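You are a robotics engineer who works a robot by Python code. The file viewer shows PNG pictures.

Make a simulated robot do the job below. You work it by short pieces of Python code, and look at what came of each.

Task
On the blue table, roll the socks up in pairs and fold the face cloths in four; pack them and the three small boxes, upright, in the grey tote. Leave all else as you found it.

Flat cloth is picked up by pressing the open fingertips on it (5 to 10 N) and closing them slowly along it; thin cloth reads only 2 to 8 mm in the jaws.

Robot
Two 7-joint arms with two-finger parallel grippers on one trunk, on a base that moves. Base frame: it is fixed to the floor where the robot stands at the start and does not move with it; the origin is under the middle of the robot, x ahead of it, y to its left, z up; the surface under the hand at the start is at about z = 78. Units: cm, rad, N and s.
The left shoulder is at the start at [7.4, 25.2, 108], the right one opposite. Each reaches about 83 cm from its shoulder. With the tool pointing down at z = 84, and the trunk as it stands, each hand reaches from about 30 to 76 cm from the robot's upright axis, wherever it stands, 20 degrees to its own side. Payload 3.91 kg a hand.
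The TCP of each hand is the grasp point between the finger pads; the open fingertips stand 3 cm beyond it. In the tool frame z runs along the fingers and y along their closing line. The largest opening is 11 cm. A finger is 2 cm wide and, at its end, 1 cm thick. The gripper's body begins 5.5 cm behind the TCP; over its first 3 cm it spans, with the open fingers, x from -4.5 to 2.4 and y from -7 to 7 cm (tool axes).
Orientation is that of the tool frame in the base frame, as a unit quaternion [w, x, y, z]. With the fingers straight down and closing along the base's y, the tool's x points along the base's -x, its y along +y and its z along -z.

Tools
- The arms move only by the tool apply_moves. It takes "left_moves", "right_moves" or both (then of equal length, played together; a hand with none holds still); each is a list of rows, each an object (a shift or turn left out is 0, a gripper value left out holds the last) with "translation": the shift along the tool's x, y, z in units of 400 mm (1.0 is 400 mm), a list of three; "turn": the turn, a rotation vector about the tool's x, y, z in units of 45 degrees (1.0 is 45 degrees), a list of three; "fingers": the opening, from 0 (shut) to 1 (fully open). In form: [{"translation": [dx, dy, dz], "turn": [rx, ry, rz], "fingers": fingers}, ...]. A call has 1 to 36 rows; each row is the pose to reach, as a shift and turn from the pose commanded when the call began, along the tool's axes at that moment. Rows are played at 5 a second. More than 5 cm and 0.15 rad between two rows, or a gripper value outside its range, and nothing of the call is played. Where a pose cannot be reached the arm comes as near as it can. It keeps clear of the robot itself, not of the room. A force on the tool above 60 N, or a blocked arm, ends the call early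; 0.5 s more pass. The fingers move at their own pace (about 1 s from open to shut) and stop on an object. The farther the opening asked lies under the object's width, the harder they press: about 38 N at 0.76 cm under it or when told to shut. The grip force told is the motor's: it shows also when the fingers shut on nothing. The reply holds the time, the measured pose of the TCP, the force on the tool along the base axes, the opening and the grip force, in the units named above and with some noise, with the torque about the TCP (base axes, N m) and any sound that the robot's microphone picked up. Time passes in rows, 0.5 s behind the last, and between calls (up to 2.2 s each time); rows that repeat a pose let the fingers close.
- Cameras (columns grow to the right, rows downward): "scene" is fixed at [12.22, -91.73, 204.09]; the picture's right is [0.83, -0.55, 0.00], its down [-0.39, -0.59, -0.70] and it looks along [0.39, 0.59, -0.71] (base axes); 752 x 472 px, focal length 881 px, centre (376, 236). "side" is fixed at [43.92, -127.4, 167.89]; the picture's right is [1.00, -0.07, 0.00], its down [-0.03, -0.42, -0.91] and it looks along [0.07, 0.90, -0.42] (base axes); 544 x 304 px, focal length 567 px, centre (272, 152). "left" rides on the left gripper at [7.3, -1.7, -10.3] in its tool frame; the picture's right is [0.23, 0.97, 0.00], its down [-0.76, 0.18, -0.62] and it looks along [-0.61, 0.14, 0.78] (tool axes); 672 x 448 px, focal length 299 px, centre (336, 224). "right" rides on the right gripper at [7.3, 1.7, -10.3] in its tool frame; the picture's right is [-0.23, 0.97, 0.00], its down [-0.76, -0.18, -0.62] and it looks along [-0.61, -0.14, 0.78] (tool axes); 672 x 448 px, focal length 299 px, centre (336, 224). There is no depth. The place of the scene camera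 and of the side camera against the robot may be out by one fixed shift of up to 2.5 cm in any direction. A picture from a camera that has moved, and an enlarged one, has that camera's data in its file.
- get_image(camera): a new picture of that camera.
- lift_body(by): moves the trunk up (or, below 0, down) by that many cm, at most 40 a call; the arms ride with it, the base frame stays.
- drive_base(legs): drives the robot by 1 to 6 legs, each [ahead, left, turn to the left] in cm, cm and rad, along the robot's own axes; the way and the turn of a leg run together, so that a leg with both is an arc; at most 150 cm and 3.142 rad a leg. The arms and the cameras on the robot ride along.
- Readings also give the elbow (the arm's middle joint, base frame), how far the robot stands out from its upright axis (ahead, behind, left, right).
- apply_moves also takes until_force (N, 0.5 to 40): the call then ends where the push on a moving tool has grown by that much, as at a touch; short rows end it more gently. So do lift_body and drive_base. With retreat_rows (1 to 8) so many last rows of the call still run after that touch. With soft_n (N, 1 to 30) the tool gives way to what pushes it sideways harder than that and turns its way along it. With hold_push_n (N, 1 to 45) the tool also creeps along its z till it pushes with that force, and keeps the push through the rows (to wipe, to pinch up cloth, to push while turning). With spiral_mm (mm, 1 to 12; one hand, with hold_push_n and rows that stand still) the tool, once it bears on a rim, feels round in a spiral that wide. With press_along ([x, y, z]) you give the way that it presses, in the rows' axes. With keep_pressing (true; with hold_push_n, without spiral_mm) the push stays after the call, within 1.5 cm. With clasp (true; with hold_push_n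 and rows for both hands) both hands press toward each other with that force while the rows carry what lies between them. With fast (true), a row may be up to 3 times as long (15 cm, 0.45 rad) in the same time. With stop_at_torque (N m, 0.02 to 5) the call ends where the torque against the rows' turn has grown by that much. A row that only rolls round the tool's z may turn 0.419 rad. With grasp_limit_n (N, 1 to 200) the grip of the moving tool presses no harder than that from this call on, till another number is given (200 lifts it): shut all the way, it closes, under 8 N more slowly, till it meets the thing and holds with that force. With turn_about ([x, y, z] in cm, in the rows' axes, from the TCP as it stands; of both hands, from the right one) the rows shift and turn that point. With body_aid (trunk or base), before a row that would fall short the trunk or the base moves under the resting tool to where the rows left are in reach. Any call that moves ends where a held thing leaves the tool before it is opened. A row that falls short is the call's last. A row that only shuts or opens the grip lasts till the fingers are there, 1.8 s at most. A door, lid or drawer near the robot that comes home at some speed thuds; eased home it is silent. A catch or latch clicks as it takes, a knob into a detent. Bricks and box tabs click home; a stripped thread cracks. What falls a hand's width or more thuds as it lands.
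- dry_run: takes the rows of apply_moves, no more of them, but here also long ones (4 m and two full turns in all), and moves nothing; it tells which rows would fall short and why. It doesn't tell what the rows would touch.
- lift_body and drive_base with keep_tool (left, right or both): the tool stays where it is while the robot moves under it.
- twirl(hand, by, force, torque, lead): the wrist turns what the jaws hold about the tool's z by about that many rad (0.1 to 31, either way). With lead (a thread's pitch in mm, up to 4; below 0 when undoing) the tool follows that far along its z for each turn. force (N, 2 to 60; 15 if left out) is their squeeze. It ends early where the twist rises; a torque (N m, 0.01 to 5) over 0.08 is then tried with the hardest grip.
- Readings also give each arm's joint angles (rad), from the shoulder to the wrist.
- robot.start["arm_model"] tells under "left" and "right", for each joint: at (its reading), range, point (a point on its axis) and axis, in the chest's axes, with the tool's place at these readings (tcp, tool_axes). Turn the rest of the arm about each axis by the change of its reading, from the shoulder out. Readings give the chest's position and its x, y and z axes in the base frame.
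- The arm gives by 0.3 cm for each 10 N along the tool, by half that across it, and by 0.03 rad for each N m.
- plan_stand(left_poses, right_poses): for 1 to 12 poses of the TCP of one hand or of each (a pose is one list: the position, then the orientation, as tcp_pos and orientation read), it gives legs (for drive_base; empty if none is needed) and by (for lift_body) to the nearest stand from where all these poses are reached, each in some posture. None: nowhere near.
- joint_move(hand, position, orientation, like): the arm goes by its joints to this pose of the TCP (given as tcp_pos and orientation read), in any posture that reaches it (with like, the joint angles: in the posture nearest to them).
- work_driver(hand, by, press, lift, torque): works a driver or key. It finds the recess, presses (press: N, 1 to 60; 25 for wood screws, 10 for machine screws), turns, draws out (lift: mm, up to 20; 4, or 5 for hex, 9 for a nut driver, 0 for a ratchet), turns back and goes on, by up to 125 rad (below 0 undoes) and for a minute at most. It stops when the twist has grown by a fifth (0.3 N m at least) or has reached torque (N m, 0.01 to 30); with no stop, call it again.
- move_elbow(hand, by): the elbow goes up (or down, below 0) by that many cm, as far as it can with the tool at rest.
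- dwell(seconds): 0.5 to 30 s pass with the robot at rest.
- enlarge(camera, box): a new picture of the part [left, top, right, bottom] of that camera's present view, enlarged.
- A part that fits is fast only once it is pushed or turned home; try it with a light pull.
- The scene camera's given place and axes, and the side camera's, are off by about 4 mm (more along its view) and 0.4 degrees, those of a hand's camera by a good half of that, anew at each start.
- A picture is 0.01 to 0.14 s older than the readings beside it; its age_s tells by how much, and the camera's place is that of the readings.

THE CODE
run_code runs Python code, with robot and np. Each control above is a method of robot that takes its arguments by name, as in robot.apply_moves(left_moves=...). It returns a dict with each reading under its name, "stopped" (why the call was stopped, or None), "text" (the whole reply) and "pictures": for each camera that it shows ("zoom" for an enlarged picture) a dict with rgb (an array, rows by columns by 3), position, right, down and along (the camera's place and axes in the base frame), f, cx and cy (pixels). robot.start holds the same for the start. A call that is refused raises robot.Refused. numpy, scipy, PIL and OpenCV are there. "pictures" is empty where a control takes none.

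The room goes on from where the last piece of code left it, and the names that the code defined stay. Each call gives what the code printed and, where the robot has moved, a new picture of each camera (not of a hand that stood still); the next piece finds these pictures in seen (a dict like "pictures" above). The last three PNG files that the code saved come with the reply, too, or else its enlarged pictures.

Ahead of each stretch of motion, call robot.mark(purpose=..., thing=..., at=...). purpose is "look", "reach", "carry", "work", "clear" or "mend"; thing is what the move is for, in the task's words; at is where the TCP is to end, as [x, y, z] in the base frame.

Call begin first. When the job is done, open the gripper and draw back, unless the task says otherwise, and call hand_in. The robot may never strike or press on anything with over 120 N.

Request:
begin()

```text
The code runs in /workdir/runs/start0.
t: 0.0
left_tcp_pos: [36.4, -1.11, 127.5]
left_orientation: [-0.001, 0.004, 1.0, 0.001]
left_wrist_force: [0.0, 0.0, 0.0]
left_wrist_torque: [0.0, 0.0, 0.0]
left_grip_width: 10.99
left_grip_force: 0.0
left_joint angles: [2.885, 0.093, -1.332, 1.279, -0.852, 2.009, -1.7]
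left_elbow: [30.89, 25.4, 131.7]
right_tcp_pos: [23.39, -35.96, 128.74]
right_orientation: [-0.002, 0.002, 1.0, -0.001]
right_wrist_force: [0.0, 0.0, 0.0]
right_wrist_torque: [0.0, 0.0, 0.0]
right_grip_width: 10.99
right_grip_force: 0.1
right_joint angles: [1.0, 2.438, 0.314, 1.813, -0.476, 2.004, -2.702]
right_elbow: [-1.41, -46.0, 132.52]
trunk travel left (down, up): [-34.3, 17.1]
robot x, y, heading: [-0.06, 0.14, 0.006]
stands out: [41.0, 31.0, 33.0, 54.0]
chest position: [5.7, 0.01, 109.0]
chest axes: [[0.8557, 0.0, -0.5175], [0.0, 1.0, 0.0], [0.5175, 0.0, 0.8557]]
at 0 s; pictures: scene, right, left, side
```

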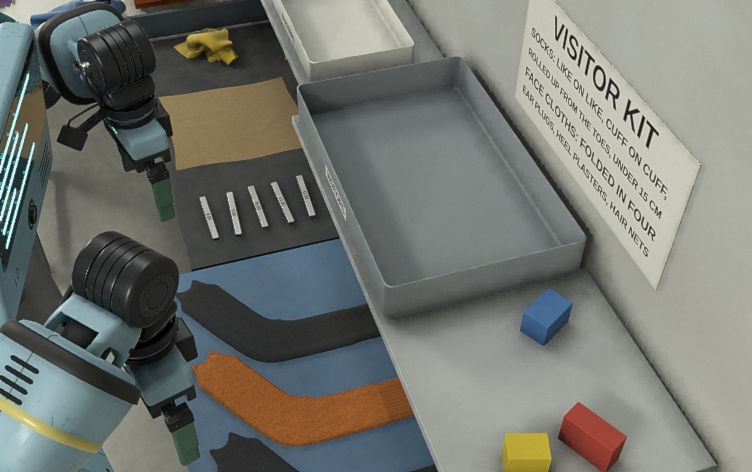

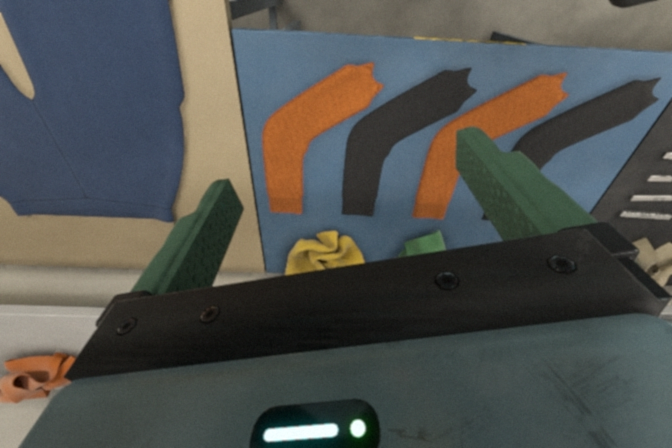

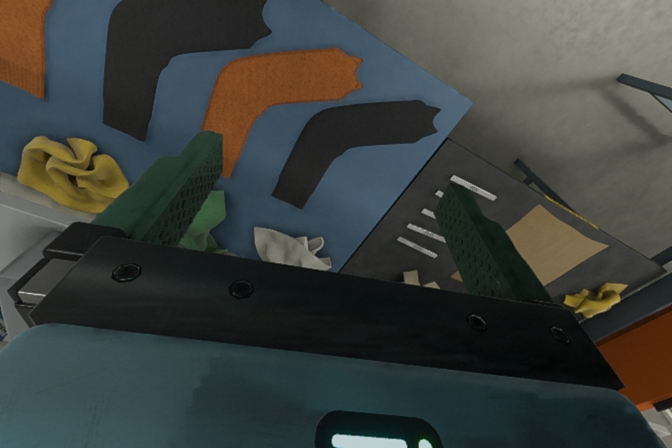

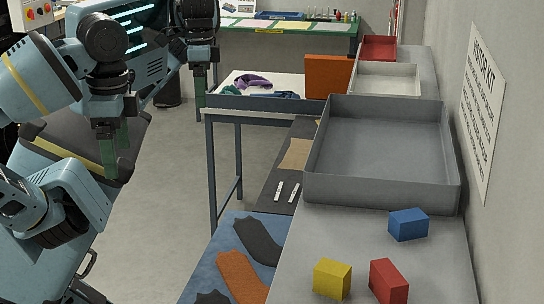

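```python
import json, os
print(robot.start.keys())
for k,v in robot.start['pictures'].items():
    print(k,{a:(np.round(b,4).tolist() if a!='rgb' else b.shape) for a,b in v.items()})
print(json.dumps(robot.start['arm_model'],default=str))
print([m for m in dir(robot) if not m.startswith('_')])
r=robot.enlarge(camera='scene',box=[480,0,752,300])
r=robot.enlarge(camera='scene',box=[470,270,680,472])
r=robot.enlarge(camera='scene',box=[280,40,600,330])
print(r['text'])
```

```text
dict_keys(['stopped', 'text', 't', 'left_tcp_pos', 'left_orientation', 'left_wrist_force', 'left_wrist_torque', 'left_grip_width', 'left_grip_force', 'left_joint angles', 'left_elbow', 'right_tcp_pos', 'right_orientation', 'right_wrist_force', 'right_wrist_torque', 'right_grip_width', 'right_grip_force', 'right_joint angles', 'right_elbow', 'trunk travel left (down, up)', 'robot x, y, heading', 'stands out', 'chest position', 'chest axes', 'pictures', 'arm_model'])
scene {'position': [12.22, -91.73, 204.09], 'right': [0.8348, -0.5506, 0.0], 'down': [-0.3908, -0.5925, -0.7044], 'along': [0.3879, 0.588, -0.7098], 'f': 880.8, 'cx': 376.0, 'cy': 236.0, 'age_s': 0.102, 'rgb': (472, 752, 3)}
right {'position': [16.14, -34.05, 138.99], 'right': [0.2306, 0.9731, -0.0047], 'down': [0.7635, -0.1779, 0.6209], 'along': [0.6032, -0.1467, -0.7839], 'f': 299.0, 'cx': 336.0, 'cy': 224.0, 'age_s': 0.033, 'rgb': (448, 672, 3)}
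left {'position': [29.07, -2.62, 137.8], 'right': [-0.2193, 0.9757, 0.0009], 'down': [0.764, 0.1712, 0.6221], 'along': [0.6069, 0.1371, -0.7829], 'f': 299.0, 'cx': 336.0, 'cy': 224.0, 'age_s': 0.02, 'rgb': (448, 672, 3)}
side {'position': [43.92, -127.4, 167.89], 'right': [0.9972, -0.0741, 0.0], 'down': [-0.0313, -0.4212, -0.9064], 'along': [0.0672, 0.9039, -0.4223], 'f': 567.3, 'cx': 272.0, 'cy': 152.0, 'age_s': 0.116, 'rgb': (304, 544, 3)}
{"left": {"at": [2.88451, 0.09303, -1.33134, 1.2788, -0.85102, 2.00922, -1.69978], "range": [[-1.15192, 2.96706], [-0.40143, 2.56563], [-2.56563, 2.56563], [0.03491, 2.51327], [-2.86234, 2.86234], [-2.00713, 2.00713], [-3.00197, 3.00197]], "point": [[2.0, 18.2, 0.0], [2.0, 25.2, 0.0], [4.53, 26.13, 9.61], [9.8, 25.39, 32.49], [9.48, 17.65, 39.24], [6.87, -1.14, 47.99], [9.71, -1.13, 43.28]], "axis": [[0.0, -1.0, 0.0], [-0.9671, 0.0, 0.2542], [-0.2531, -0.0929, -0.963], [0.9451, -0.2362, -0.2256], [0.1249, 0.8996, -0.4185], [0.85, 0.1206, 0.5128], [-0.5164, -0.0017, 0.8563]], "slides": [false, false, false, false, false, false, false], "tcp": [16.68, -1.11, 31.72], "tool_axes": [[-0.8563, 0.0081, -0.5164], [0.0061, 1.0, 0.0057], [0.5164, 0.0017, -0.8563]]}, "right": {"at": [0.99955, 2.4384, 0.31416, 1.81392, -0.4763, 2.00364, -2.70212], "range": [[-1.15192, 2.96706], [-0.40143, 2.56563], [-2.56563, 2.56563], [0.03491, 2.51327], [-2.86234, 2.86234], [-2.00713, 2.00713], [-3.00197, 3.00197]], "point": [[2.0, -18.2, 0.0], [2.0, -25.2, 0.0], [-4.41, -31.66, 4.12], [-18.31, -46.01, 16.45], [-15.11, -43.95, 26.0], [-4.87, -35.92, 42.33], [-2.04, -35.93, 37.62]], "axis": [[0.0, -1.0, 0.0], [-0.5407, 0.0, -0.8412], [-0.6416, -0.6467, 0.4125], [-0.6845, 0.7254, 0.0726], [0.4904, 0.3844, 0.7821], [-0.3609, 0.9065, -0.2192], [0.5143, -0.0026, -0.8576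]], "slides": [false, false, false, false, false, false, false], "tcp": [4.9, -35.97, 26.04], "tool_axes": [[-0.8576, 0.0034, -0.5143], [0.0043, 1.0, -0.0005], [0.5143, -0.0026, -0.8576]]}}
['Refused', 'start']
1.63 times; it has an f, cx and cy of its own
at 0 s; pictures: 002_zoom.png, 003_zoom.png, 004_zoom.png
```

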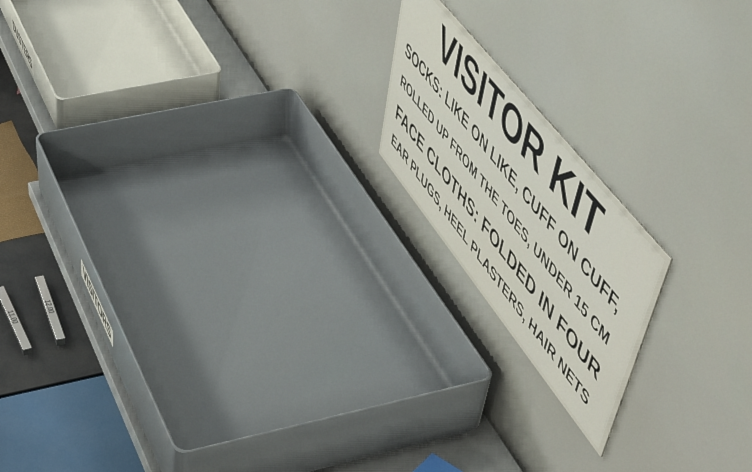

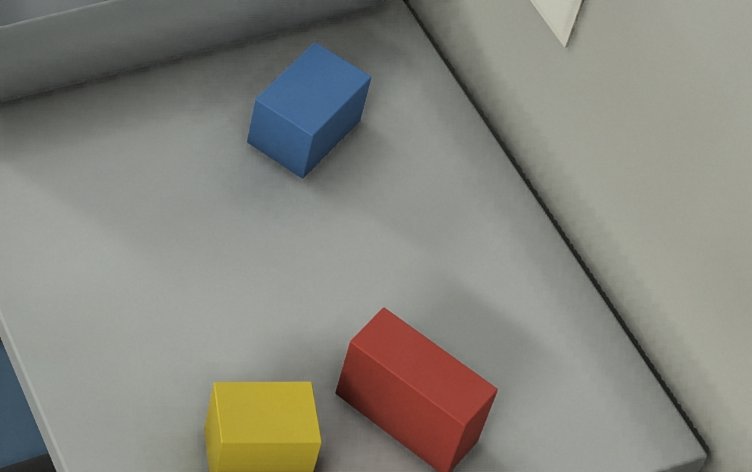

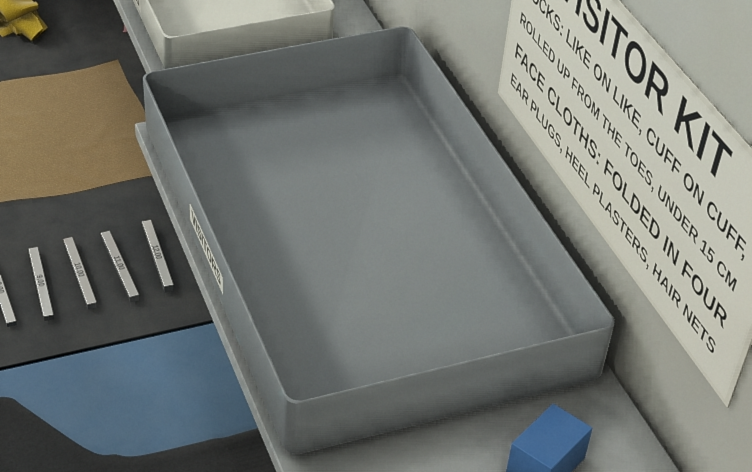

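```python
from PIL import Image
import cv2
from scipy.spatial.transform import Rotation as Rot
r=robot.enlarge(camera='right',box=[220,10,672,311]); zr=r['pictures']['zoom']
r=robot.enlarge(camera='left',box=[0,0,480,320]); zl=r['pictures']['zoom']
r=robot.enlarge(camera='side',box=[180,80,500,304]); zs=r['pictures']['zoom']
print(os.listdir('.'))
```

```text
['now.json', '.link', '.new', '.mark', '.shown', 'printed.txt', 'pics']
at 0 s; pictures: 005_zoom.png, 006_zoom.png, 007_zoom.png
```

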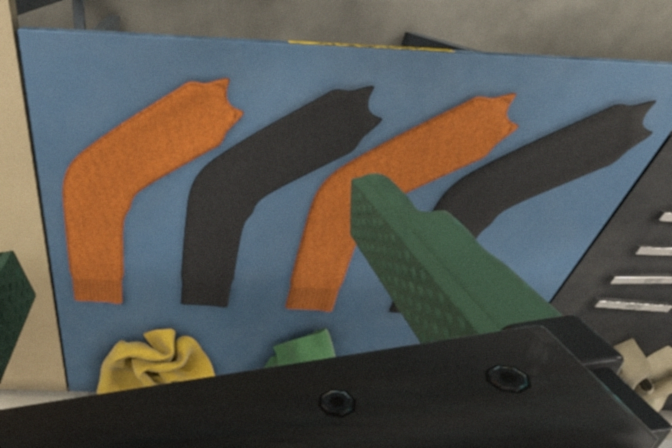

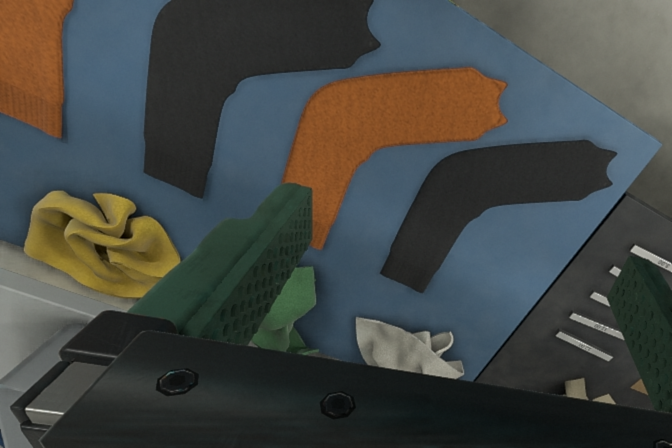

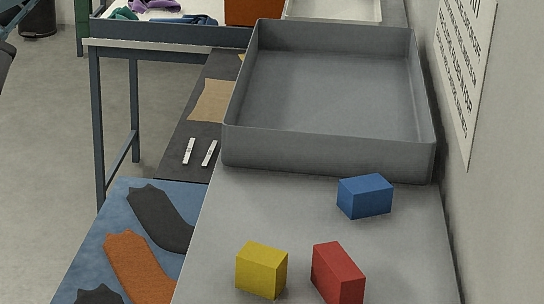

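```python
def ray(c,u,v):
    d=np.array(c['along'])+np.array(c['right'])*(u-c['cx'])/c['f']+np.array(c['down'])*(v-c['cy'])/c['f']
    return np.array(c['position'],float),d/np.linalg.norm(d)
def onz(c,u,v,z):
    o,d=ray(c,u,v); return o+d*(z-o[2])/d[2]
def proj(c,p):
    q=np.asarray(p,float)-np.array(c['position'])
    z=q@np.array(c['along'])
    return np.stack([c['cx']+c['f']*(q@np.array(c['right']))/z, c['cy']+c['f']*(q@np.array(c['down']))/z],-1)
def tri(*obs):
    A=np.zeros((3,3));b=np.zeros(3)
    for c,u,v in obs:
        o,d=ray(c,u,v);M=np.eye(3)-np.outer(d,d);A+=M;b+=M@o
    p=np.linalg.solve(A,b)
    err=[np.linalg.norm(np.cross(p-ray(c,u,v)[0],ray(c,u,v)[1])) for c,u,v in obs]
    return np.round(p,2),np.round(err,2)
def ortho(c,z=78,xr=(20,100),yr=(-75,35),s=9,grid=True,name=None,step=10):
    # picture: up = +x, left = +y
    xs=xr[1]-(np.arange(int((xr[1]-xr[0])*s))+.5)/s
    ys=yr[1]-(np.arange(int((yr[1]-yr[0])*s))+.5)/s
    Y,X=np.meshgrid(ys,xs)
    P=np.stack([X,Y,np.full_like(X,z)],-1)
    uv=proj(c,P).astype(np.float32)
    zz=(P-np.array(c['position']))@np.array(c['along'])
    uv[zz<=0.1]=-10
    im=cv2.remap(np.ascontiguousarray(c['rgb']),uv[...,0]-.5,uv[...,1]-.5,cv2.INTER_LINEAR)
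    if grid:
        ov=im.copy()
        for x in range(int(np.ceil(xr[0]/step))*step,int(xr[1])+1,step):
            v=int((xr[1]-x)*s);cv2.line(ov,(0,v),(im.shape[1],v),(255,255,255),1)
        for y in range(int(np.ceil(yr[0]/step))*step,int(yr[1])+1,step):
            u=int((yr[1]-y)*s);cv2.line(ov,(u,0),(u,im.shape[0]),(255,255,255),1)
        im=cv2.addWeighted(im,.75,ov,.25,0)
        for x in range(int(np.ceil(xr[0]/step))*step,int(xr[1])+1,step):
            v=int((xr[1]-x)*s);cv2.putText(im,str(x),(2,v-2),0,.45,(255,255,0),1)
        for y in range(int(np.ceil(yr[0]/step))*step,int(yr[1])+1,step):
            u=int((yr[1]-y)*s);cv2.putText(im,str(y),(u+2,12),0,.45,(255,255,0),1)
    if name: Image.fromarray(im).save(name)
    return im
P0=robot.start['pictures']
ortho(P0['right'],name='o_r.png');ortho(P0['left'],name='o_l.png');ortho(P0['scene'],name='o_s.png')
S,D=P0['scene'],P0['side']
print('tote near-front-top',tri((S,387,286),(D,303,173)))
print('tote near-back-top',tri((S,585,238),(D,461,184)))
print('tote far-front-top',tri((S,298,85),(D,331,93)))
print('tote far-back-top',tri((S,460,57),(D,443,99)))
print('tote near-front-bottom',tri((S,388,318),(D,303,201)))
print('tote near-back-bottom',tri((S,582,268),(D,457,215)))
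```

```text
tote near-front-top (array([ 57.16, -26.9 , 115.73]), array([0.56, 0.56]))
tote near-back-top (array([ 86.1 , -34.82, 115.97]), array([1.09, 1.09]))
tote far-front-top (array([ 70.34,  19.42, 116.05]), array([0.99, 0.99]))
tote far-back-top (array([ 98.44,  10.45, 116.56]), array([1.25, 1.25]))
tote near-front-bottom (array([ 57.2 , -27.26, 109.44]), array([0.64, 0.64]))
tote near-back-bottom (array([ 86.42, -35.09, 109.45]), array([0.77, 0.77]))
at 0 s; pictures: o_r.png, o_l.png, o_s.png
```

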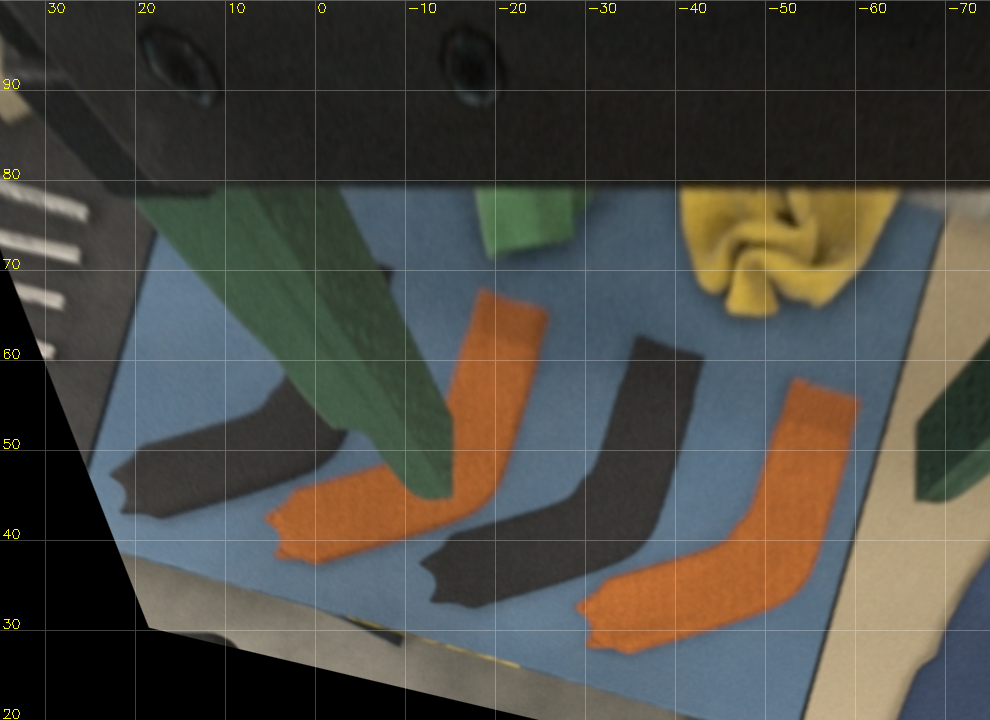

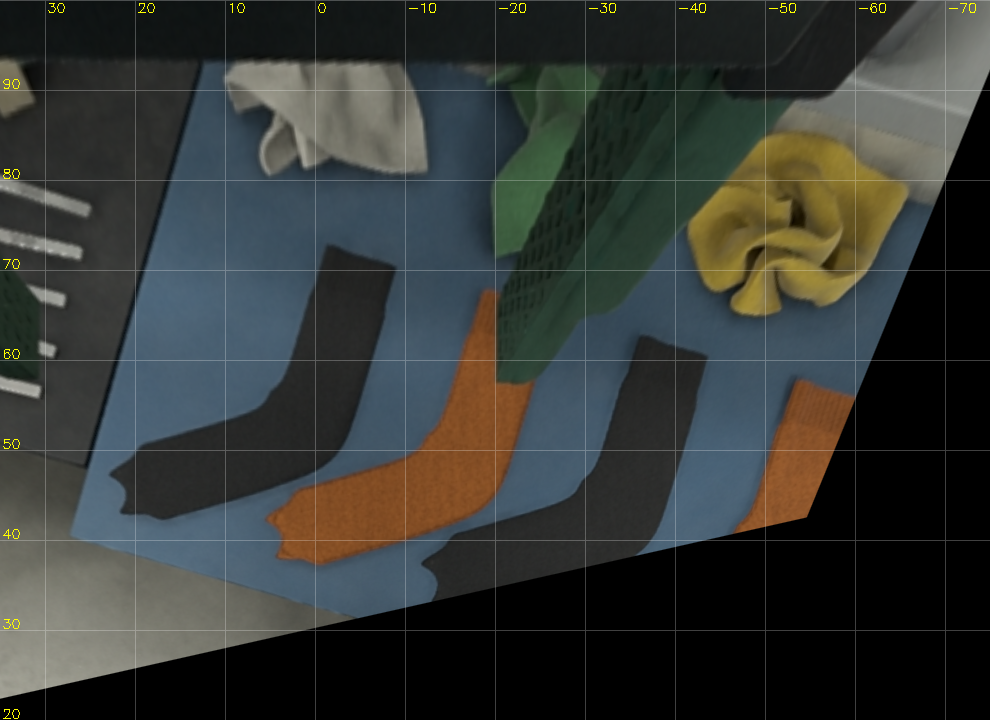

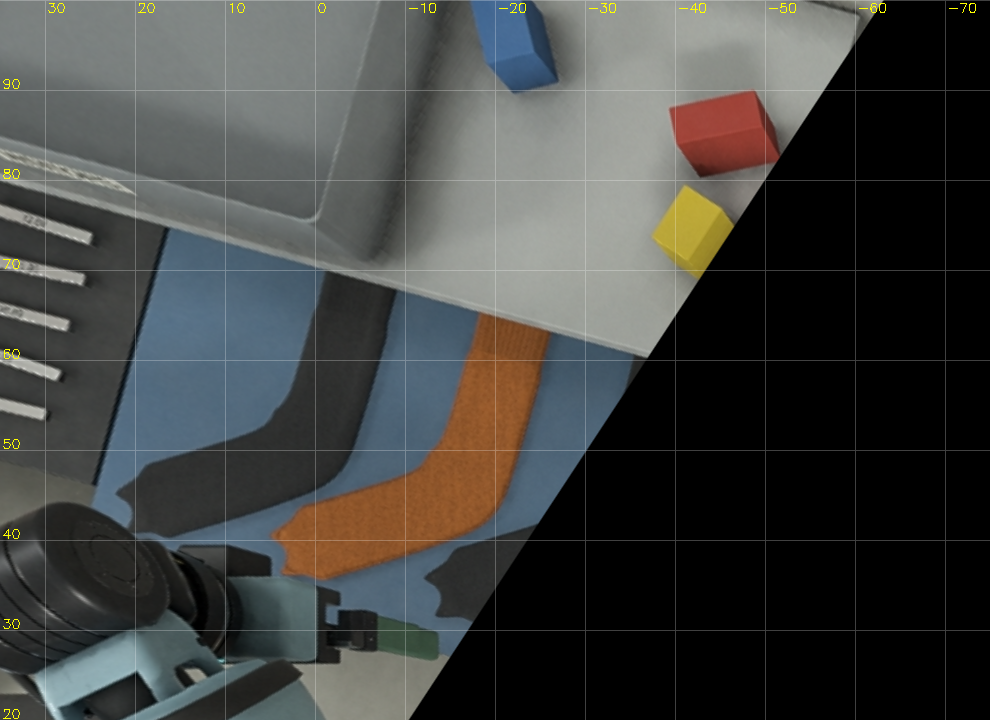

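```python
R_,L_=P0['right'],P0['left']
a=onz(L_,473,102,78);b=onz(R_,233,30,78);c=onz(R_,265,271,78);d=onz(L_,339,272,78);e=onz(L_,333,2,78);f=onz(R_,672,52,78)
print(a,b,c,d,e,f)
for p,q in[(b,a),(b,c),(a,d),(b,f)]:
    print(np.degrees(np.arctan2(*(q-p)[[1,0]])),np.linalg.norm(q-p))
# table height from both hand cameras
print(tri((R_,415,216),(L_,223,176)),tri((R_,343,213),(L_,146,141)),tri((R_,373,215),(L_,104,124)))
print(tri((R_,343,213),(L_,104,124)),tri((R_,373,215),(L_,146,141)))
print(tri((R_,660,78),(L_,441,107)),tri((R_,566,73),(L_,362,58)))
print(onz(S,292,117,109.3),onz(S,440,471,109.3),onz(S,716,463,109.3),onz(S,585,270,109.3))
```

```text
[40.30416317 27.05755928 78.        ] [ 17.60056583 -52.91033504  78.        ] [ 75.64107904 -70.16548758  78.        ] [92.75087018 12.6467394  78.        ] [31.08043912 -2.61045632 78.        ] [38.65205796 21.76859186 78.        ]
74.15028346837273 83.1283192138241
-16.55694877706894 60.551147499325445
-15.364037823447633 54.39052129126587
74.2572092405073 77.58935136029149
(array([ 74.97, -23.6 ,  66.  ]), array([0.19, 0.19])) (array([ 72.17, -45.36,  60.9 ]), array([0.13, 0.13])) (array([ 54.15, -35.44,  89.4 ]), array([0.35, 0.35]))
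(array([ 59.98, -42.95,  78.49]), array([0.26, 0.26])) (array([ 62.31, -35.65,  78.18]), array([0.06, 0.06]))
(array([42.62, 21.22, 78.37]), array([0.19, 0.19])) (array([37.77,  4.02, 78.43]), array([0.1, 0.1]))
[ 67.90745794  19.39622373 109.3       ] [ 48.57294324 -50.56003361 109.3       ] [ 77.02988492 -68.04019823 109.3       ] [ 85.6477452  -35.84821082 109.3       ]
at 0 s; pictures: none, as the robot has not moved
```

```python
TH=np.radians(-15.8)
RT=Rot.from_euler('z',TH)   # table -> base
def t2b(p): return RT.apply(np.asarray(p,float))
def b2t(p): return RT.inv().apply(np.asarray(p,float))
def tc(c):
    d=dict(c)
    for k in('position','right','down','along'): d[k]=b2t(c[k])
    return d
def q2R(q): return Rot.from_quat([q[1],q[2],q[3],q[0]])
def R2q(R):
    q=R.as_quat(); return [float(q[3]),float(q[0]),float(q[1]),float(q[2])]
ST={'last':robot.start}
def pose(h,r=None):
    r=r or ST['last']
    return b2t(r[h+'_tcp_pos']), RT.inv()*q2R(r[h+'_orientation'])
def ori(yaw=0,tilt=0,side=0):
    """yaw: heading of tool -x (deg, 0 = +u); tilt: fingers lean toward the heading; side: fingers lean to its left"""
    R0=Rot.from_matrix(np.array([[-1,0,0],[0,1,0],[0,0,-1]]).T)
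    return Rot.from_euler('z',yaw,degrees=True)*Rot.from_euler('x',side,degrees=True)*Rot.from_euler('y',-tilt,degrees=True)*R0
def tip2tcp(p,R): return np.asarray(p,float)-3*R.apply([0,0,1])
def tip(h):
    p,R=pose(h); return p+3*R.apply([0,0,1])
def show(r=None):
    r=r or ST['last']
    print('t',r['t'],'stopped',r['stopped'])
    for h in('left','right'):
        p,R=pose(h,r)
        print(h,'tcp',p.round(2),'tip',(p+3*R.apply([0,0,1])).round(2),'z',R.apply([0,0,1]).round(2),'y',R.apply([0,1,0]).round(2),'w',r[h+'_grip_width'],'gf',r[h+'_grip_force'],'F',b2t(r[h+'_wrist_force']).round(1),'elb',b2t(r[h+'_elbow']).round(0),'q',np.round(r[h+'_joint angles'],2))
AM=robot.start['arm_model']
def fk(h,q,chest):
    m=AM[h];R=Rot.identity();t=np.zeros(3);pts=[]
    for i in range(7):
        p=R.apply(m['point'][i])+t;ax=R.apply(m['axis'][i]);pts.append(p)
        Ri=Rot.from_rotvec(ax/np.linalg.norm(ax)*(q[i]-m['at'][i]))
        R=Ri*R;t=Ri.apply(t-p)+p
    tcp=R.apply(m['tcp'])+t;Rt=R*Rot.from_matrix(np.array(m['tool_axes']).T)
    cp,cR=chest
    return cR.apply(np.array(pts))+cp,cR.apply(tcp)+cp,cR*Rt
def chest(r=None):
    r=r or ST['last']
    return b2t(r['chest position']),RT.inv()*Rot.from_matrix(np.array(r['chest axes']).T)
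for h in('left','right'):
    pts,tcp,R=fk(h,robot.start[h+'_joint angles'],chest());print(pts.round(1),tcp.round(1),pose(h)[0].round(1))
T0={k:tc(v) for k,v in P0.items()}
a=ortho(T0['right'],xr=(25,100),yr=(-55,45),s=10);b=ortho(T0['left'],xr=(25,100),yr=(-55,45),s=10)
Image.fromarray(a).save('o_r.png');Image.fromarray(b).save('o_l.png')
ortho(T0['scene'],z=109.3,xr=(50,105),yr=(-60,45),s=10,name='o_s.png')
print(ori(0,30).apply([0,0,1]),ori(0,0,30).apply([0,0,1]))
```

```text
[[  2.2  19.5 108. ]
 [  0.3  26.3 108. ]
 [  6.9  29.1 114.9]
 [ 22.8  32.8 131.7]
 [ 28.   26.3 137.7]
 [ 35.3   8.8 146.5]
 [ 35.3   8.8 141. ]] [ 35.3   8.9 127.5] [ 35.3   8.8 127.5]
[[ 12.1 -15.5 108. ]
 [ 14.  -22.2 108. ]
 [ 12.5 -29.4 114.8]
 [ 11.1 -44.7 132.5]
 [ 17.9 -40.6 139.1]
 [ 32.3 -28.2 147.8]
 [ 32.3 -28.2 142.3]] [ 32.3 -28.3 128.8] [ 32.3 -28.2 128.7]
[ 0.5        0.        -0.8660254] [ 0.         0.5       -0.8660254]
at 0 s; pictures: o_r.png, o_l.png, o_s.png
```

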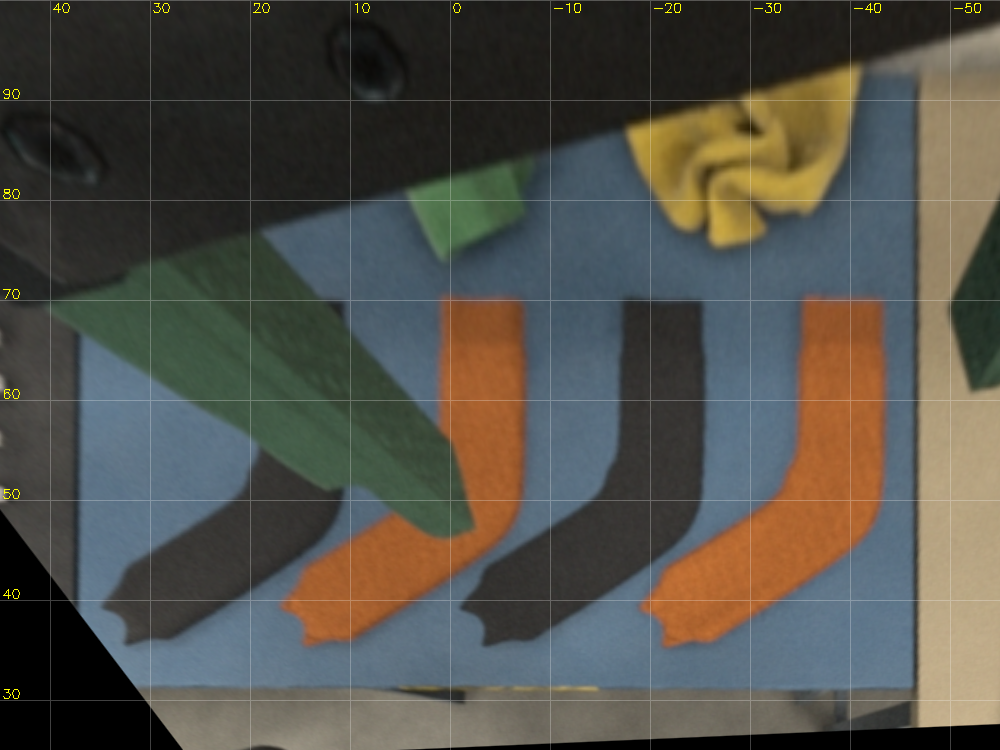

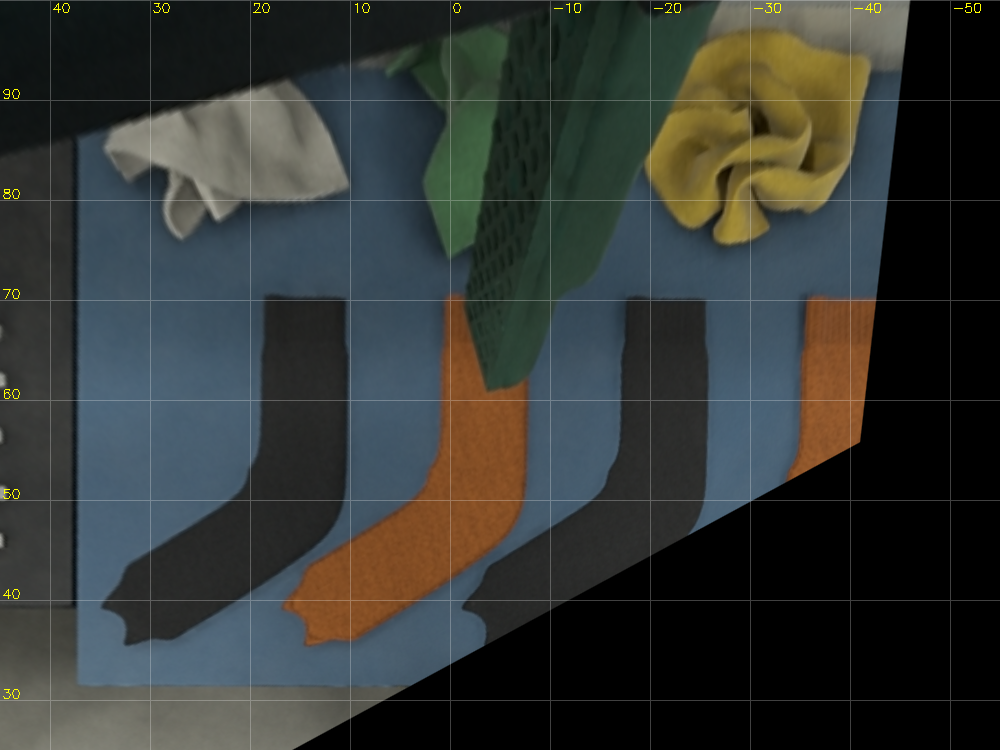

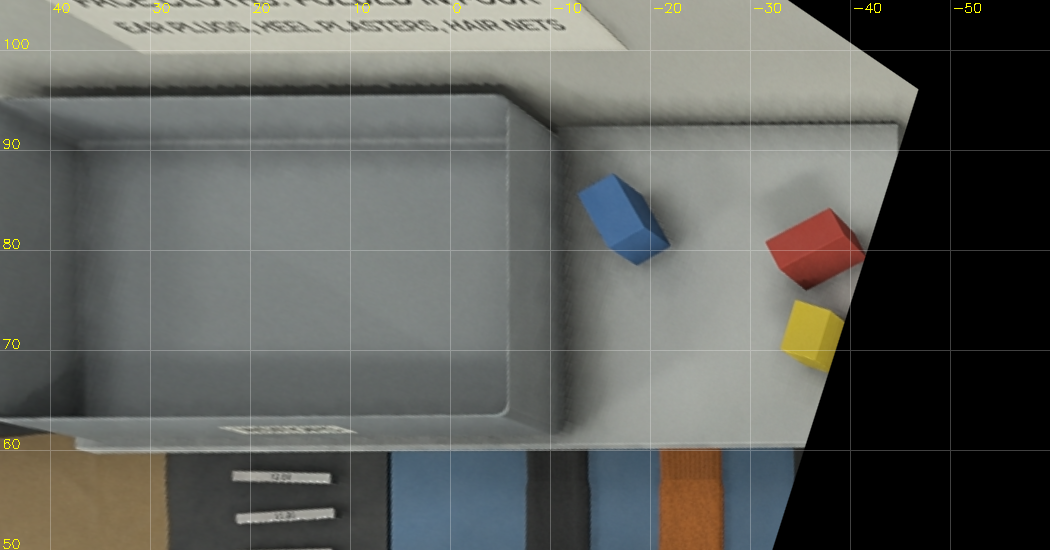

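```python
z1=tc(robot.enlarge(camera='scene',box=[150,220,430,472])['pictures']['zoom'])
z2=tc(robot.enlarge(camera='side',box=[170,190,350,304])['pictures']['zoom'])
a=ortho(z1,z=78.3,xr=(28,75),yr=(-12,42),s=14,step=5);b=ortho(z2,z=78.3,xr=(28,75),yr=(-12,42),s=14,step=5)
c=ortho(tc(zl),z=78.3,xr=(28,75),yr=(-12,42),s=14,step=5)
Image.fromarray(a).save('a.png');Image.fromarray(b).save('b.png');Image.fromarray(c).save('c.png')
```

```text
at 0 s; pictures: a.png, b.png, c.png
```

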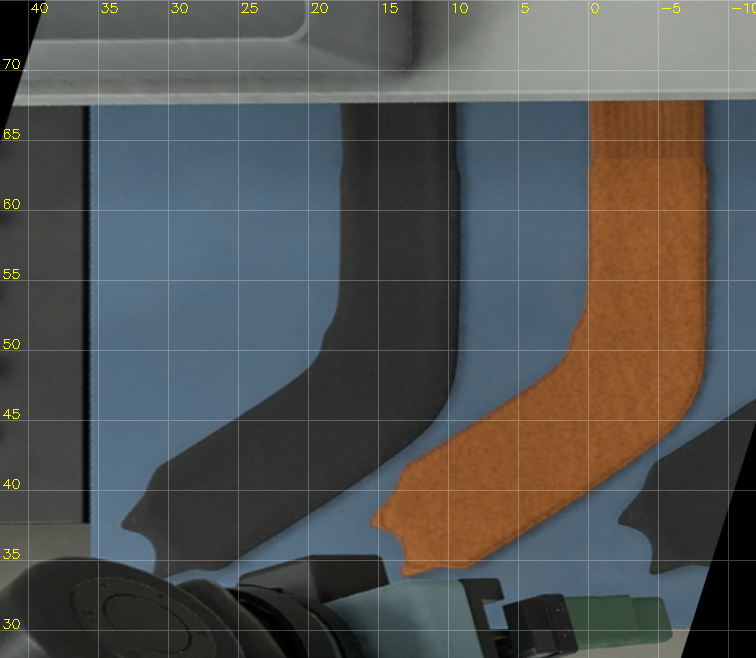

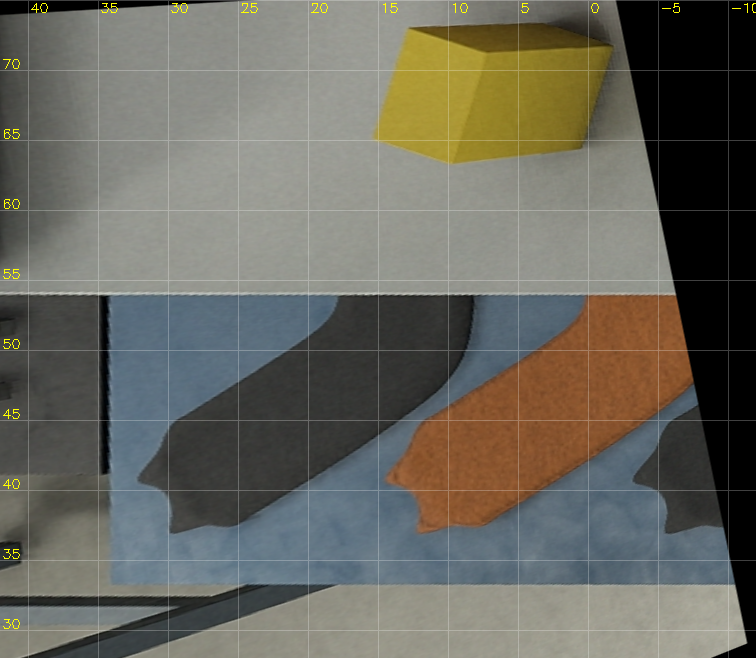

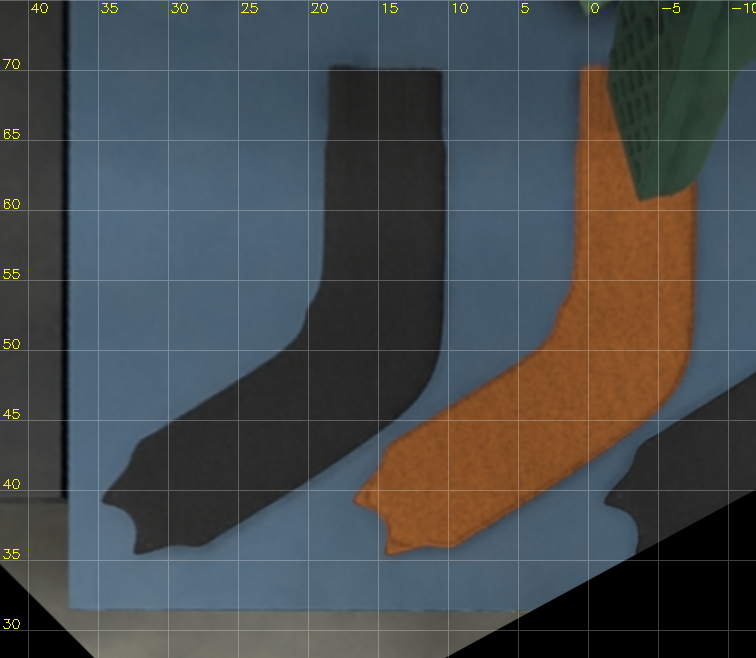

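```python
CORR={'scene':np.array([1.65,1.1,0]),'side':np.array([-1.55,2.3,0])}
def cam(name,c):
    d=tc(c); d['position']=d['position']+CORR.get(name,0); return d
def pic(name): return cam(name,robot.get_image(camera=name)['pictures'][name])
def zoom(name,box): return cam(name,robot.enlarge(camera=name,box=box)['pictures']['zoom'])
S,D=cam('scene',P0['scene']),cam('side',P0['side'])
print('tote',tri((S,387,286),(D,303,173)),tri((S,585,238),(D,461,184)),tri((S,298,85),(D,331,93)),tri((S,460,57),(D,443,99)))
print('bottom',tri((S,388,318),(D,303,201)),tri((S,582,268),(D,457,215)))
for z in(107,108,109,110,111): print(z,onz(S,440,471,z).round(1),onz(S,292,117,z).round(1),onz(D,282,250,z).round(1),onz(D,268,302,z).round(1))
print(onz(T0['right'],635,6,25),onz(T0['right'],635,6,0))
za=zoom('scene',[0,0,360,230]); zb=zoom('side',[0,0,330,190])
def draw_axis(c,h,name):
    im=np.ascontiguousarray(c['rgb']).copy()
    for h in('left','right'):
        p,R=pose(h)
        for z in range(-25,4,1):
            uv=proj(c,p+R.apply([0,0,z])); cv2.circle(im,tuple(np.int32(uv)),2 if z%5==0 else 1,(255,0,0),-1)
        for x in(-5,5):
          for z in(-19,-10,0):
            uv=proj(c,p+R.apply([x,0,z])); cv2.circle(im,tuple(np.int32(uv)),2,(255,255,0),-1)
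    Image.fromarray(im).resize((im.shape[1]*3//2,im.shape[0]*3//2),Image.LANCZOS).save(name)
draw_axis(za,'left','a.png');draw_axis(zb,'left','b.png')
```

```text
tote (array([ 62.22, -12.62, 118.82]), array([0.41, 0.41])) (array([ 90.81, -12.39, 119.12]), array([0.01, 0.01])) (array([ 62.26,  33.76, 118.96]), array([0.06, 0.06])) (array([ 90.43,  32.7 , 119.55]), array([0.15, 0.15]))
bottom (array([ 62.35, -13.  , 112.86]), array([0.33, 0.33])) (array([ 91.14, -12.65, 112.96]), array([0.28, 0.28]))
107 [ 62.7 -33.1 107. ] [ 62.3  41.2 107. ] [ 59.7 -22.1 107. ] [ 60.1 -36.8 107. ]
108 [ 62.5 -33.6 108. ] [ 62.   39.9 108. ] [ 59.9 -23.5 108. ] [ 60.4 -38.  108. ]
109 [ 62.2 -34.2 109. ] [ 61.8  38.6 109. ] [ 60.2 -24.9 109. ] [ 60.6 -39.2 109. ]
110 [ 62.  -34.7 110. ] [ 61.5  37.4 110. ] [ 60.4 -26.3 110. ] [ 60.9 -40.4 110. ]
111 [ 61.7 -35.2 111. ] [ 61.3  36.1 111. ] [ 60.7 -27.7 111. ] [ 61.1 -41.5 111. ]
[25.38308167 63.04383563 25.        ] [25.51066761 83.09225109  0.        ]
at 0 s; pictures: a.png, b.png
```

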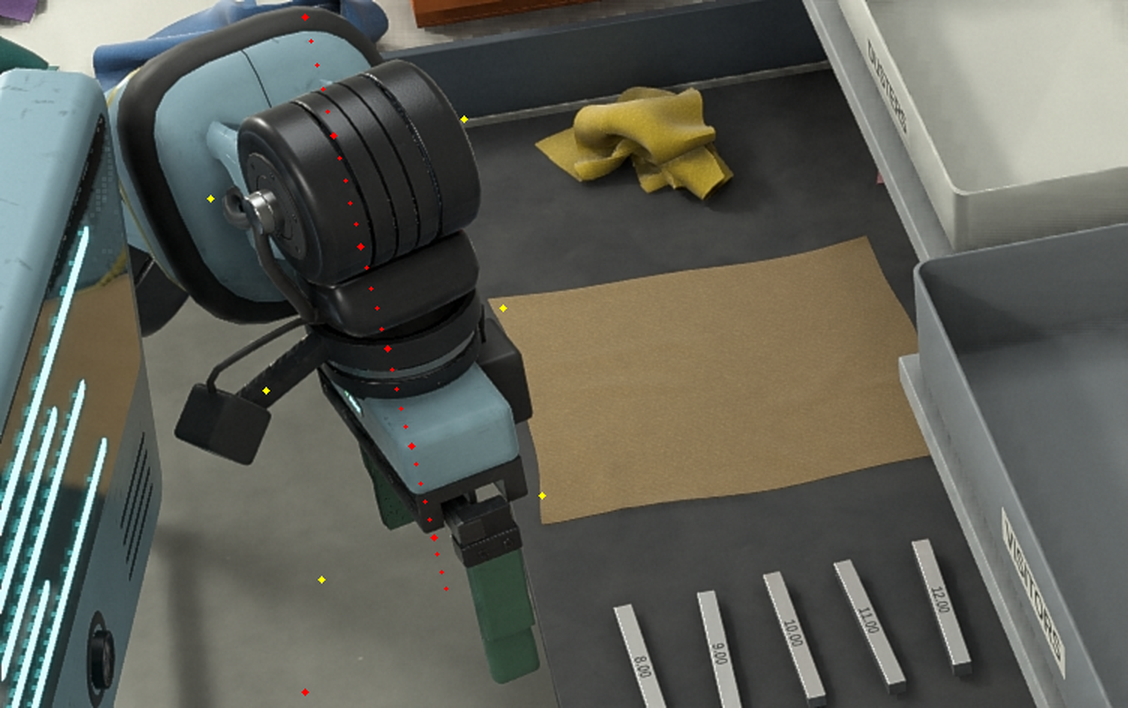

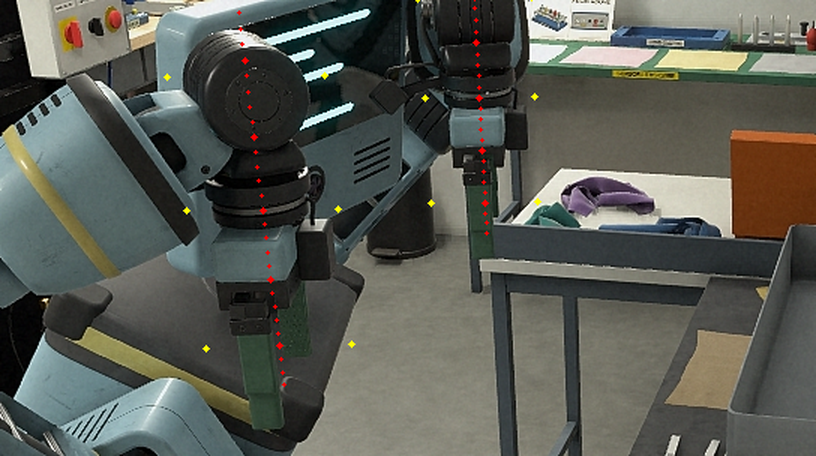

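```python
from scipy.interpolate import PchipInterpolator, CubicSpline
from scipy.spatial.transform import Slerp, RotationSpline
CMD={};FING={'left':1.0,'right':1.0}
def sync(r):
    ST['last']=r
    for h in('left','right'): CMD[h]=pose(h,r)
sync(robot.start)
def mark(purpose,thing,at): robot.mark(purpose=purpose,thing=thing,at=[float(x) for x in t2b(at).round(1)])
def rows_from(h,seq,start=None):
    p0,R0=start or CMD[h];out=[]
    for p,R,f in seq:
        d={'translation':(R0.inv().apply(p-p0)/40).tolist(),'turn':((R0.inv()*R).as_rotvec()/(np.pi/4)).tolist()}
        if f is not None: d['fingers']=float(np.clip(f/11,0,1))
        out.append(d)
    return out
def plan(W,v=4.0,w=0.13,ease=True,start=None):
    """W: hand -> list of (tip, R or None, opening cm or None); equal lengths. Smooth path through fingertip points."""
    hs=list(W);n=len(W[hs[0]]);K={}
    for h in hs:
        p0,R0=(start or CMD)[h];P=[p0+3*R0.apply([0,0,1])];Rs=[R0];F=[FING[h]*11]
        for p,R,f in W[h]:
            P.append(np.array(p,float) if p is not None else P[-1]);Rs.append(R if R is not None else Rs[-1]);F.append(f if f is not None else F[-1])
        K[h]=(np.array(P),Rs,np.array(F))
    dur=[max(max(np.linalg.norm(K[h][0][i+1]-K[h][0][i])/v,(K[h][1][i].inv()*K[h][1][i+1]).magnitude()/w,abs(K[h][2][i+1]-K[h][2][i])/2.5,.3) for h in hs) for i in range(n)]
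    T=np.r_[0,np.cumsum(dur)];tt=np.linspace(0,T[-1],600);C={};step=np.zeros(599)
    for h in hs:
        P,Rs,F=K[h]
        pp=PchipInterpolator(T,P)(tt);RR=Slerp(T,Rot.concatenate(Rs))(tt);ff=np.interp(tt,T,F)
        tcp=pp-3*RR.apply([0,0,1]);C[h]=(tcp,RR,ff)
        step=np.maximum(step,np.maximum(np.linalg.norm(np.diff(tcp,axis=0),axis=1)/v,(RR[:-1].inv()*RR[1:]).magnitude()/w))
        step=np.maximum(step,np.abs(np.diff(ff))/2.5)
    s=np.r_[0,np.cumsum(step+1e-9)];L=s[-1]
    if ease and L>1.5:
        m=int(np.ceil(L+1.1));ws=np.ones(m);ws[0]=.55;ws[-1]=.35
    else:
        m=max(1,int(np.ceil(L-1e-3)));ws=np.ones(m)
    idx=np.clip(np.searchsorted(s,np.cumsum(ws)/ws.sum()*L),0,599);idx[-1]=599
    return {h:[(C[h][0][i],C[h][1][int(i)],float(C[h][2][i])) for i in idx] for h in hs}
def dedupe(h,seq):
    out=[];last=FING[h]*11
    for k,(p,R,f) in enumerate(seq):
        if f is not None and (abs(f-last)>=.34 or (abs(f-last)>.05 and last>1.3 and k==len(seq)-1)): out.append((p,R,f));last=f
        else: out.append((p,R,None))
    return out,last/11
def play(SQ,quiet=False,**kw):
    n=len(next(iter(SQ.values())));nc=int(np.ceil(n/36));per=int(np.ceil(n/nc))
    for i in range(0,n,per):
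        args={};fl={}
        for h in SQ:
            seq,fl[h]=dedupe(h,SQ[h][i:i+per]);args[h+'_moves']=rows_from(h,seq)
        r=robot.apply_moves(**args,**kw);ST['last']=r
        for h in SQ:
            FING[h]=fl[h];p,R,_=SQ[h][min(i+per,n)-1];pm,Rm=pose(h,r)
            if r['stopped'] or 'hold_push_n' in kw or 'soft_n' in kw: CMD[h]=(pm,Rm if (Rm.inv()*R).magnitude()>.03 else R)
            else:
                CMD[h]=(p,R)
                if np.linalg.norm(pm-p)>.6 or (Rm.inv()*R).magnitude()>.04: print('!! short',h,(pm-p).round(2),round((Rm.inv()*R).magnitude(),3))
        extra=[l for l in r['text'].split('\n') if not l.startswith(('left_','right_','t:','trunk travel','robot x','stands out','chest ','at '))]
        if extra: print(extra)
        if r['stopped']: break
    if not quiet: show(r)
    return r
def go(W,v=4.0,w=0.13,ease=True,**kw): return play(plan(W,v,w,ease),**kw)
def dry(SQ):
    n=len(next(iter(SQ.values())));idx=np.unique(np.linspace(0,n-1,min(n,36)).round().astype(int))
    r=robot.dry_run(**{h+'_moves':rows_from(h,[SQ[h][i] for i in idx]) for h in SQ});print(n,'rows:',r['text']);return r
mark('reach','orange socks',[27.4,-40,128.7])
tgt=t2b([4,-4,0])
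r=robot.drive_base(legs=[[float(tgt[0]),float(tgt[1]),float(TH-0.006)]]);sync(r);print(r['text']);show()
print(b2t([r['robot x, y, heading'][0],r['robot x, y, heading'][1],0]))
```

```text
t: 1.7
left_tcp_pos: [36.66, -16.54, 127.49]
left_orientation: [-0.001, 0.146, 0.989, 0.001]
left_wrist_force: [0.2, 0.0, 0.1]
left_wrist_torque: [0.01, 0.02, 0.0]
left_grip_width: 10.99
left_grip_force: 0.0
left_joint angles: [2.885, 0.093, -1.332, 1.279, -0.852, 2.009, -1.7]
left_elbow: [38.79, 10.51, 131.69]
right_tcp_pos: [14.4, -46.33, 128.72]
right_orientation: [-0.002, 0.143, 0.99, -0.001]
right_wrist_force: [0.2, -0.5, 0.3]
right_wrist_torque: [0.05, 0.03, 0.0]
right_grip_width: 10.99
right_grip_force: 0.2
right_joint angles: [1.0, 2.438, 0.314, 1.813, -0.476, 2.004, -2.702]
right_elbow: [-12.31, -49.0, 132.51]
trunk travel left (down, up): [-34.3, 17.1]
robot x, y, heading: [2.16, -5.3, -0.282]
stands out: [41.0, 31.0, 32.0, 54.0]
chest position: [7.52, -6.83, 109.0]
chest axes: [[0.8213, -0.2399, -0.5176], [0.2806, 0.9598, 0.0004], [0.4967, -0.1456, 0.8556]]
t 1.7 stopped None
left tcp [ 39.78  -5.93 127.49] tip [ 39.77  -5.93 124.49] z [-0.  0. -1.] y [0.02 1.   0.  ] w 10.99 gf 0.0 F [0.2 0.1 0.1] elb [ 34.  21. 132.] q [ 2.88  0.09 -1.33  1.28 -0.85  2.01 -1.7 ]
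right tcp [ 26.47 -40.66 128.72] tip [ 26.46 -40.67 125.72] z [-0. -0. -1.] y [ 0.01  1.   -0.  ] w 10.99 gf 0.2 F [ 0.3 -0.4  0.3] elb [  1. -51. 133.] q [ 1.    2.44  0.31  1.81 -0.48  2.   -2.7 ]
[ 3.52147618 -4.51163003  0.        ]
at 2 s; pictures: scene, right, left, side
```

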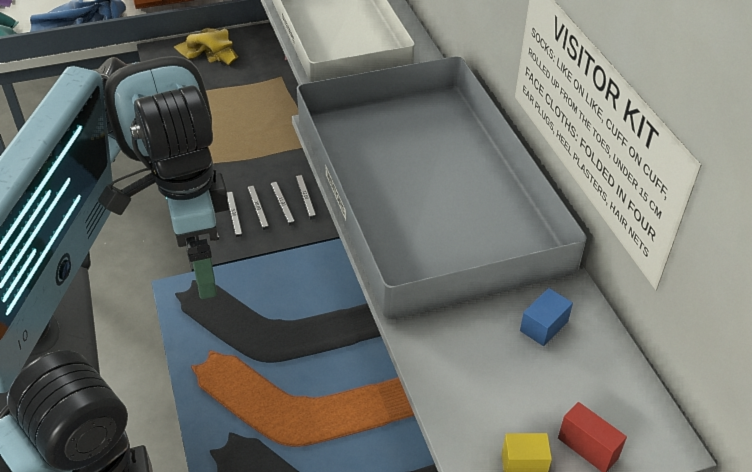

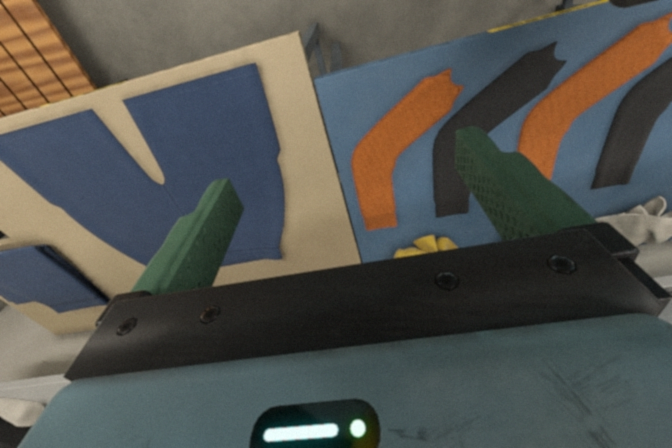

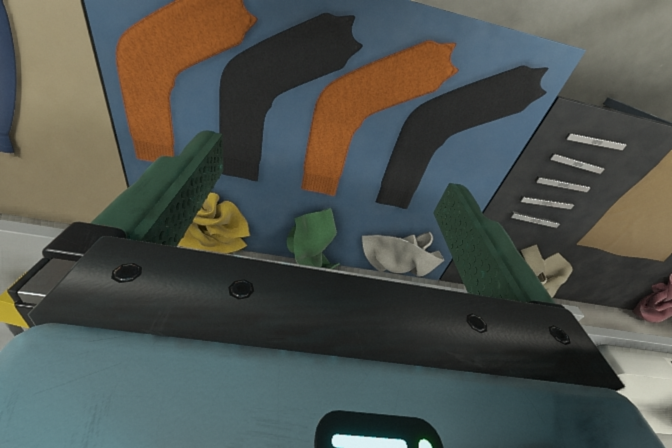

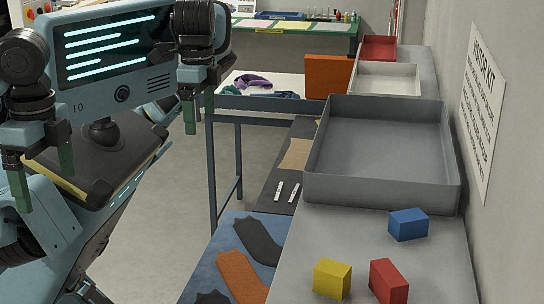

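```python
cl=cam('left',seen['left']);cr=cam('right',seen['right'])
ortho(cl,z=78.3,xr=(28,100),yr=(-50,42),s=11,name='a.png',step=5)
ortho(cr,z=78.3,xr=(28,100),yr=(-50,42),s=11,name='b.png',step=5)
Rc=ori(0,30);Rt=ori(-58,0)
W={'right':[([45,-40,103],ori(0,20),7),([62,-39.3,86],Rc,4.5),([67.8,-39.3,81],Rc,4.5)],
   'left':[([41,-16,103],ori(-35,0),7),([40.2,-24,86],Rt,4.5),([40.1,-24.7,80.5],Rt,4.5)]}
SQ=plan(W);r=dry(SQ)
```

```text
17 rows: left hand would fall short: row 12, 13, 14, 15, 16, 17 (row 12: the arm would meet the robot's body; short by 3.1 cm and 0.07 rad; no clear posture reaches the last pose from here; it does with the base -7.1 cm ahead and -7.1 to the left; it does with the tool turned by [-0.07, 0.244, 0.0] rad about the base axes; with body_aid the robot looks for a place from which the rows are in reach)
at 2 s; pictures: scene, side, a.png, b.png
```

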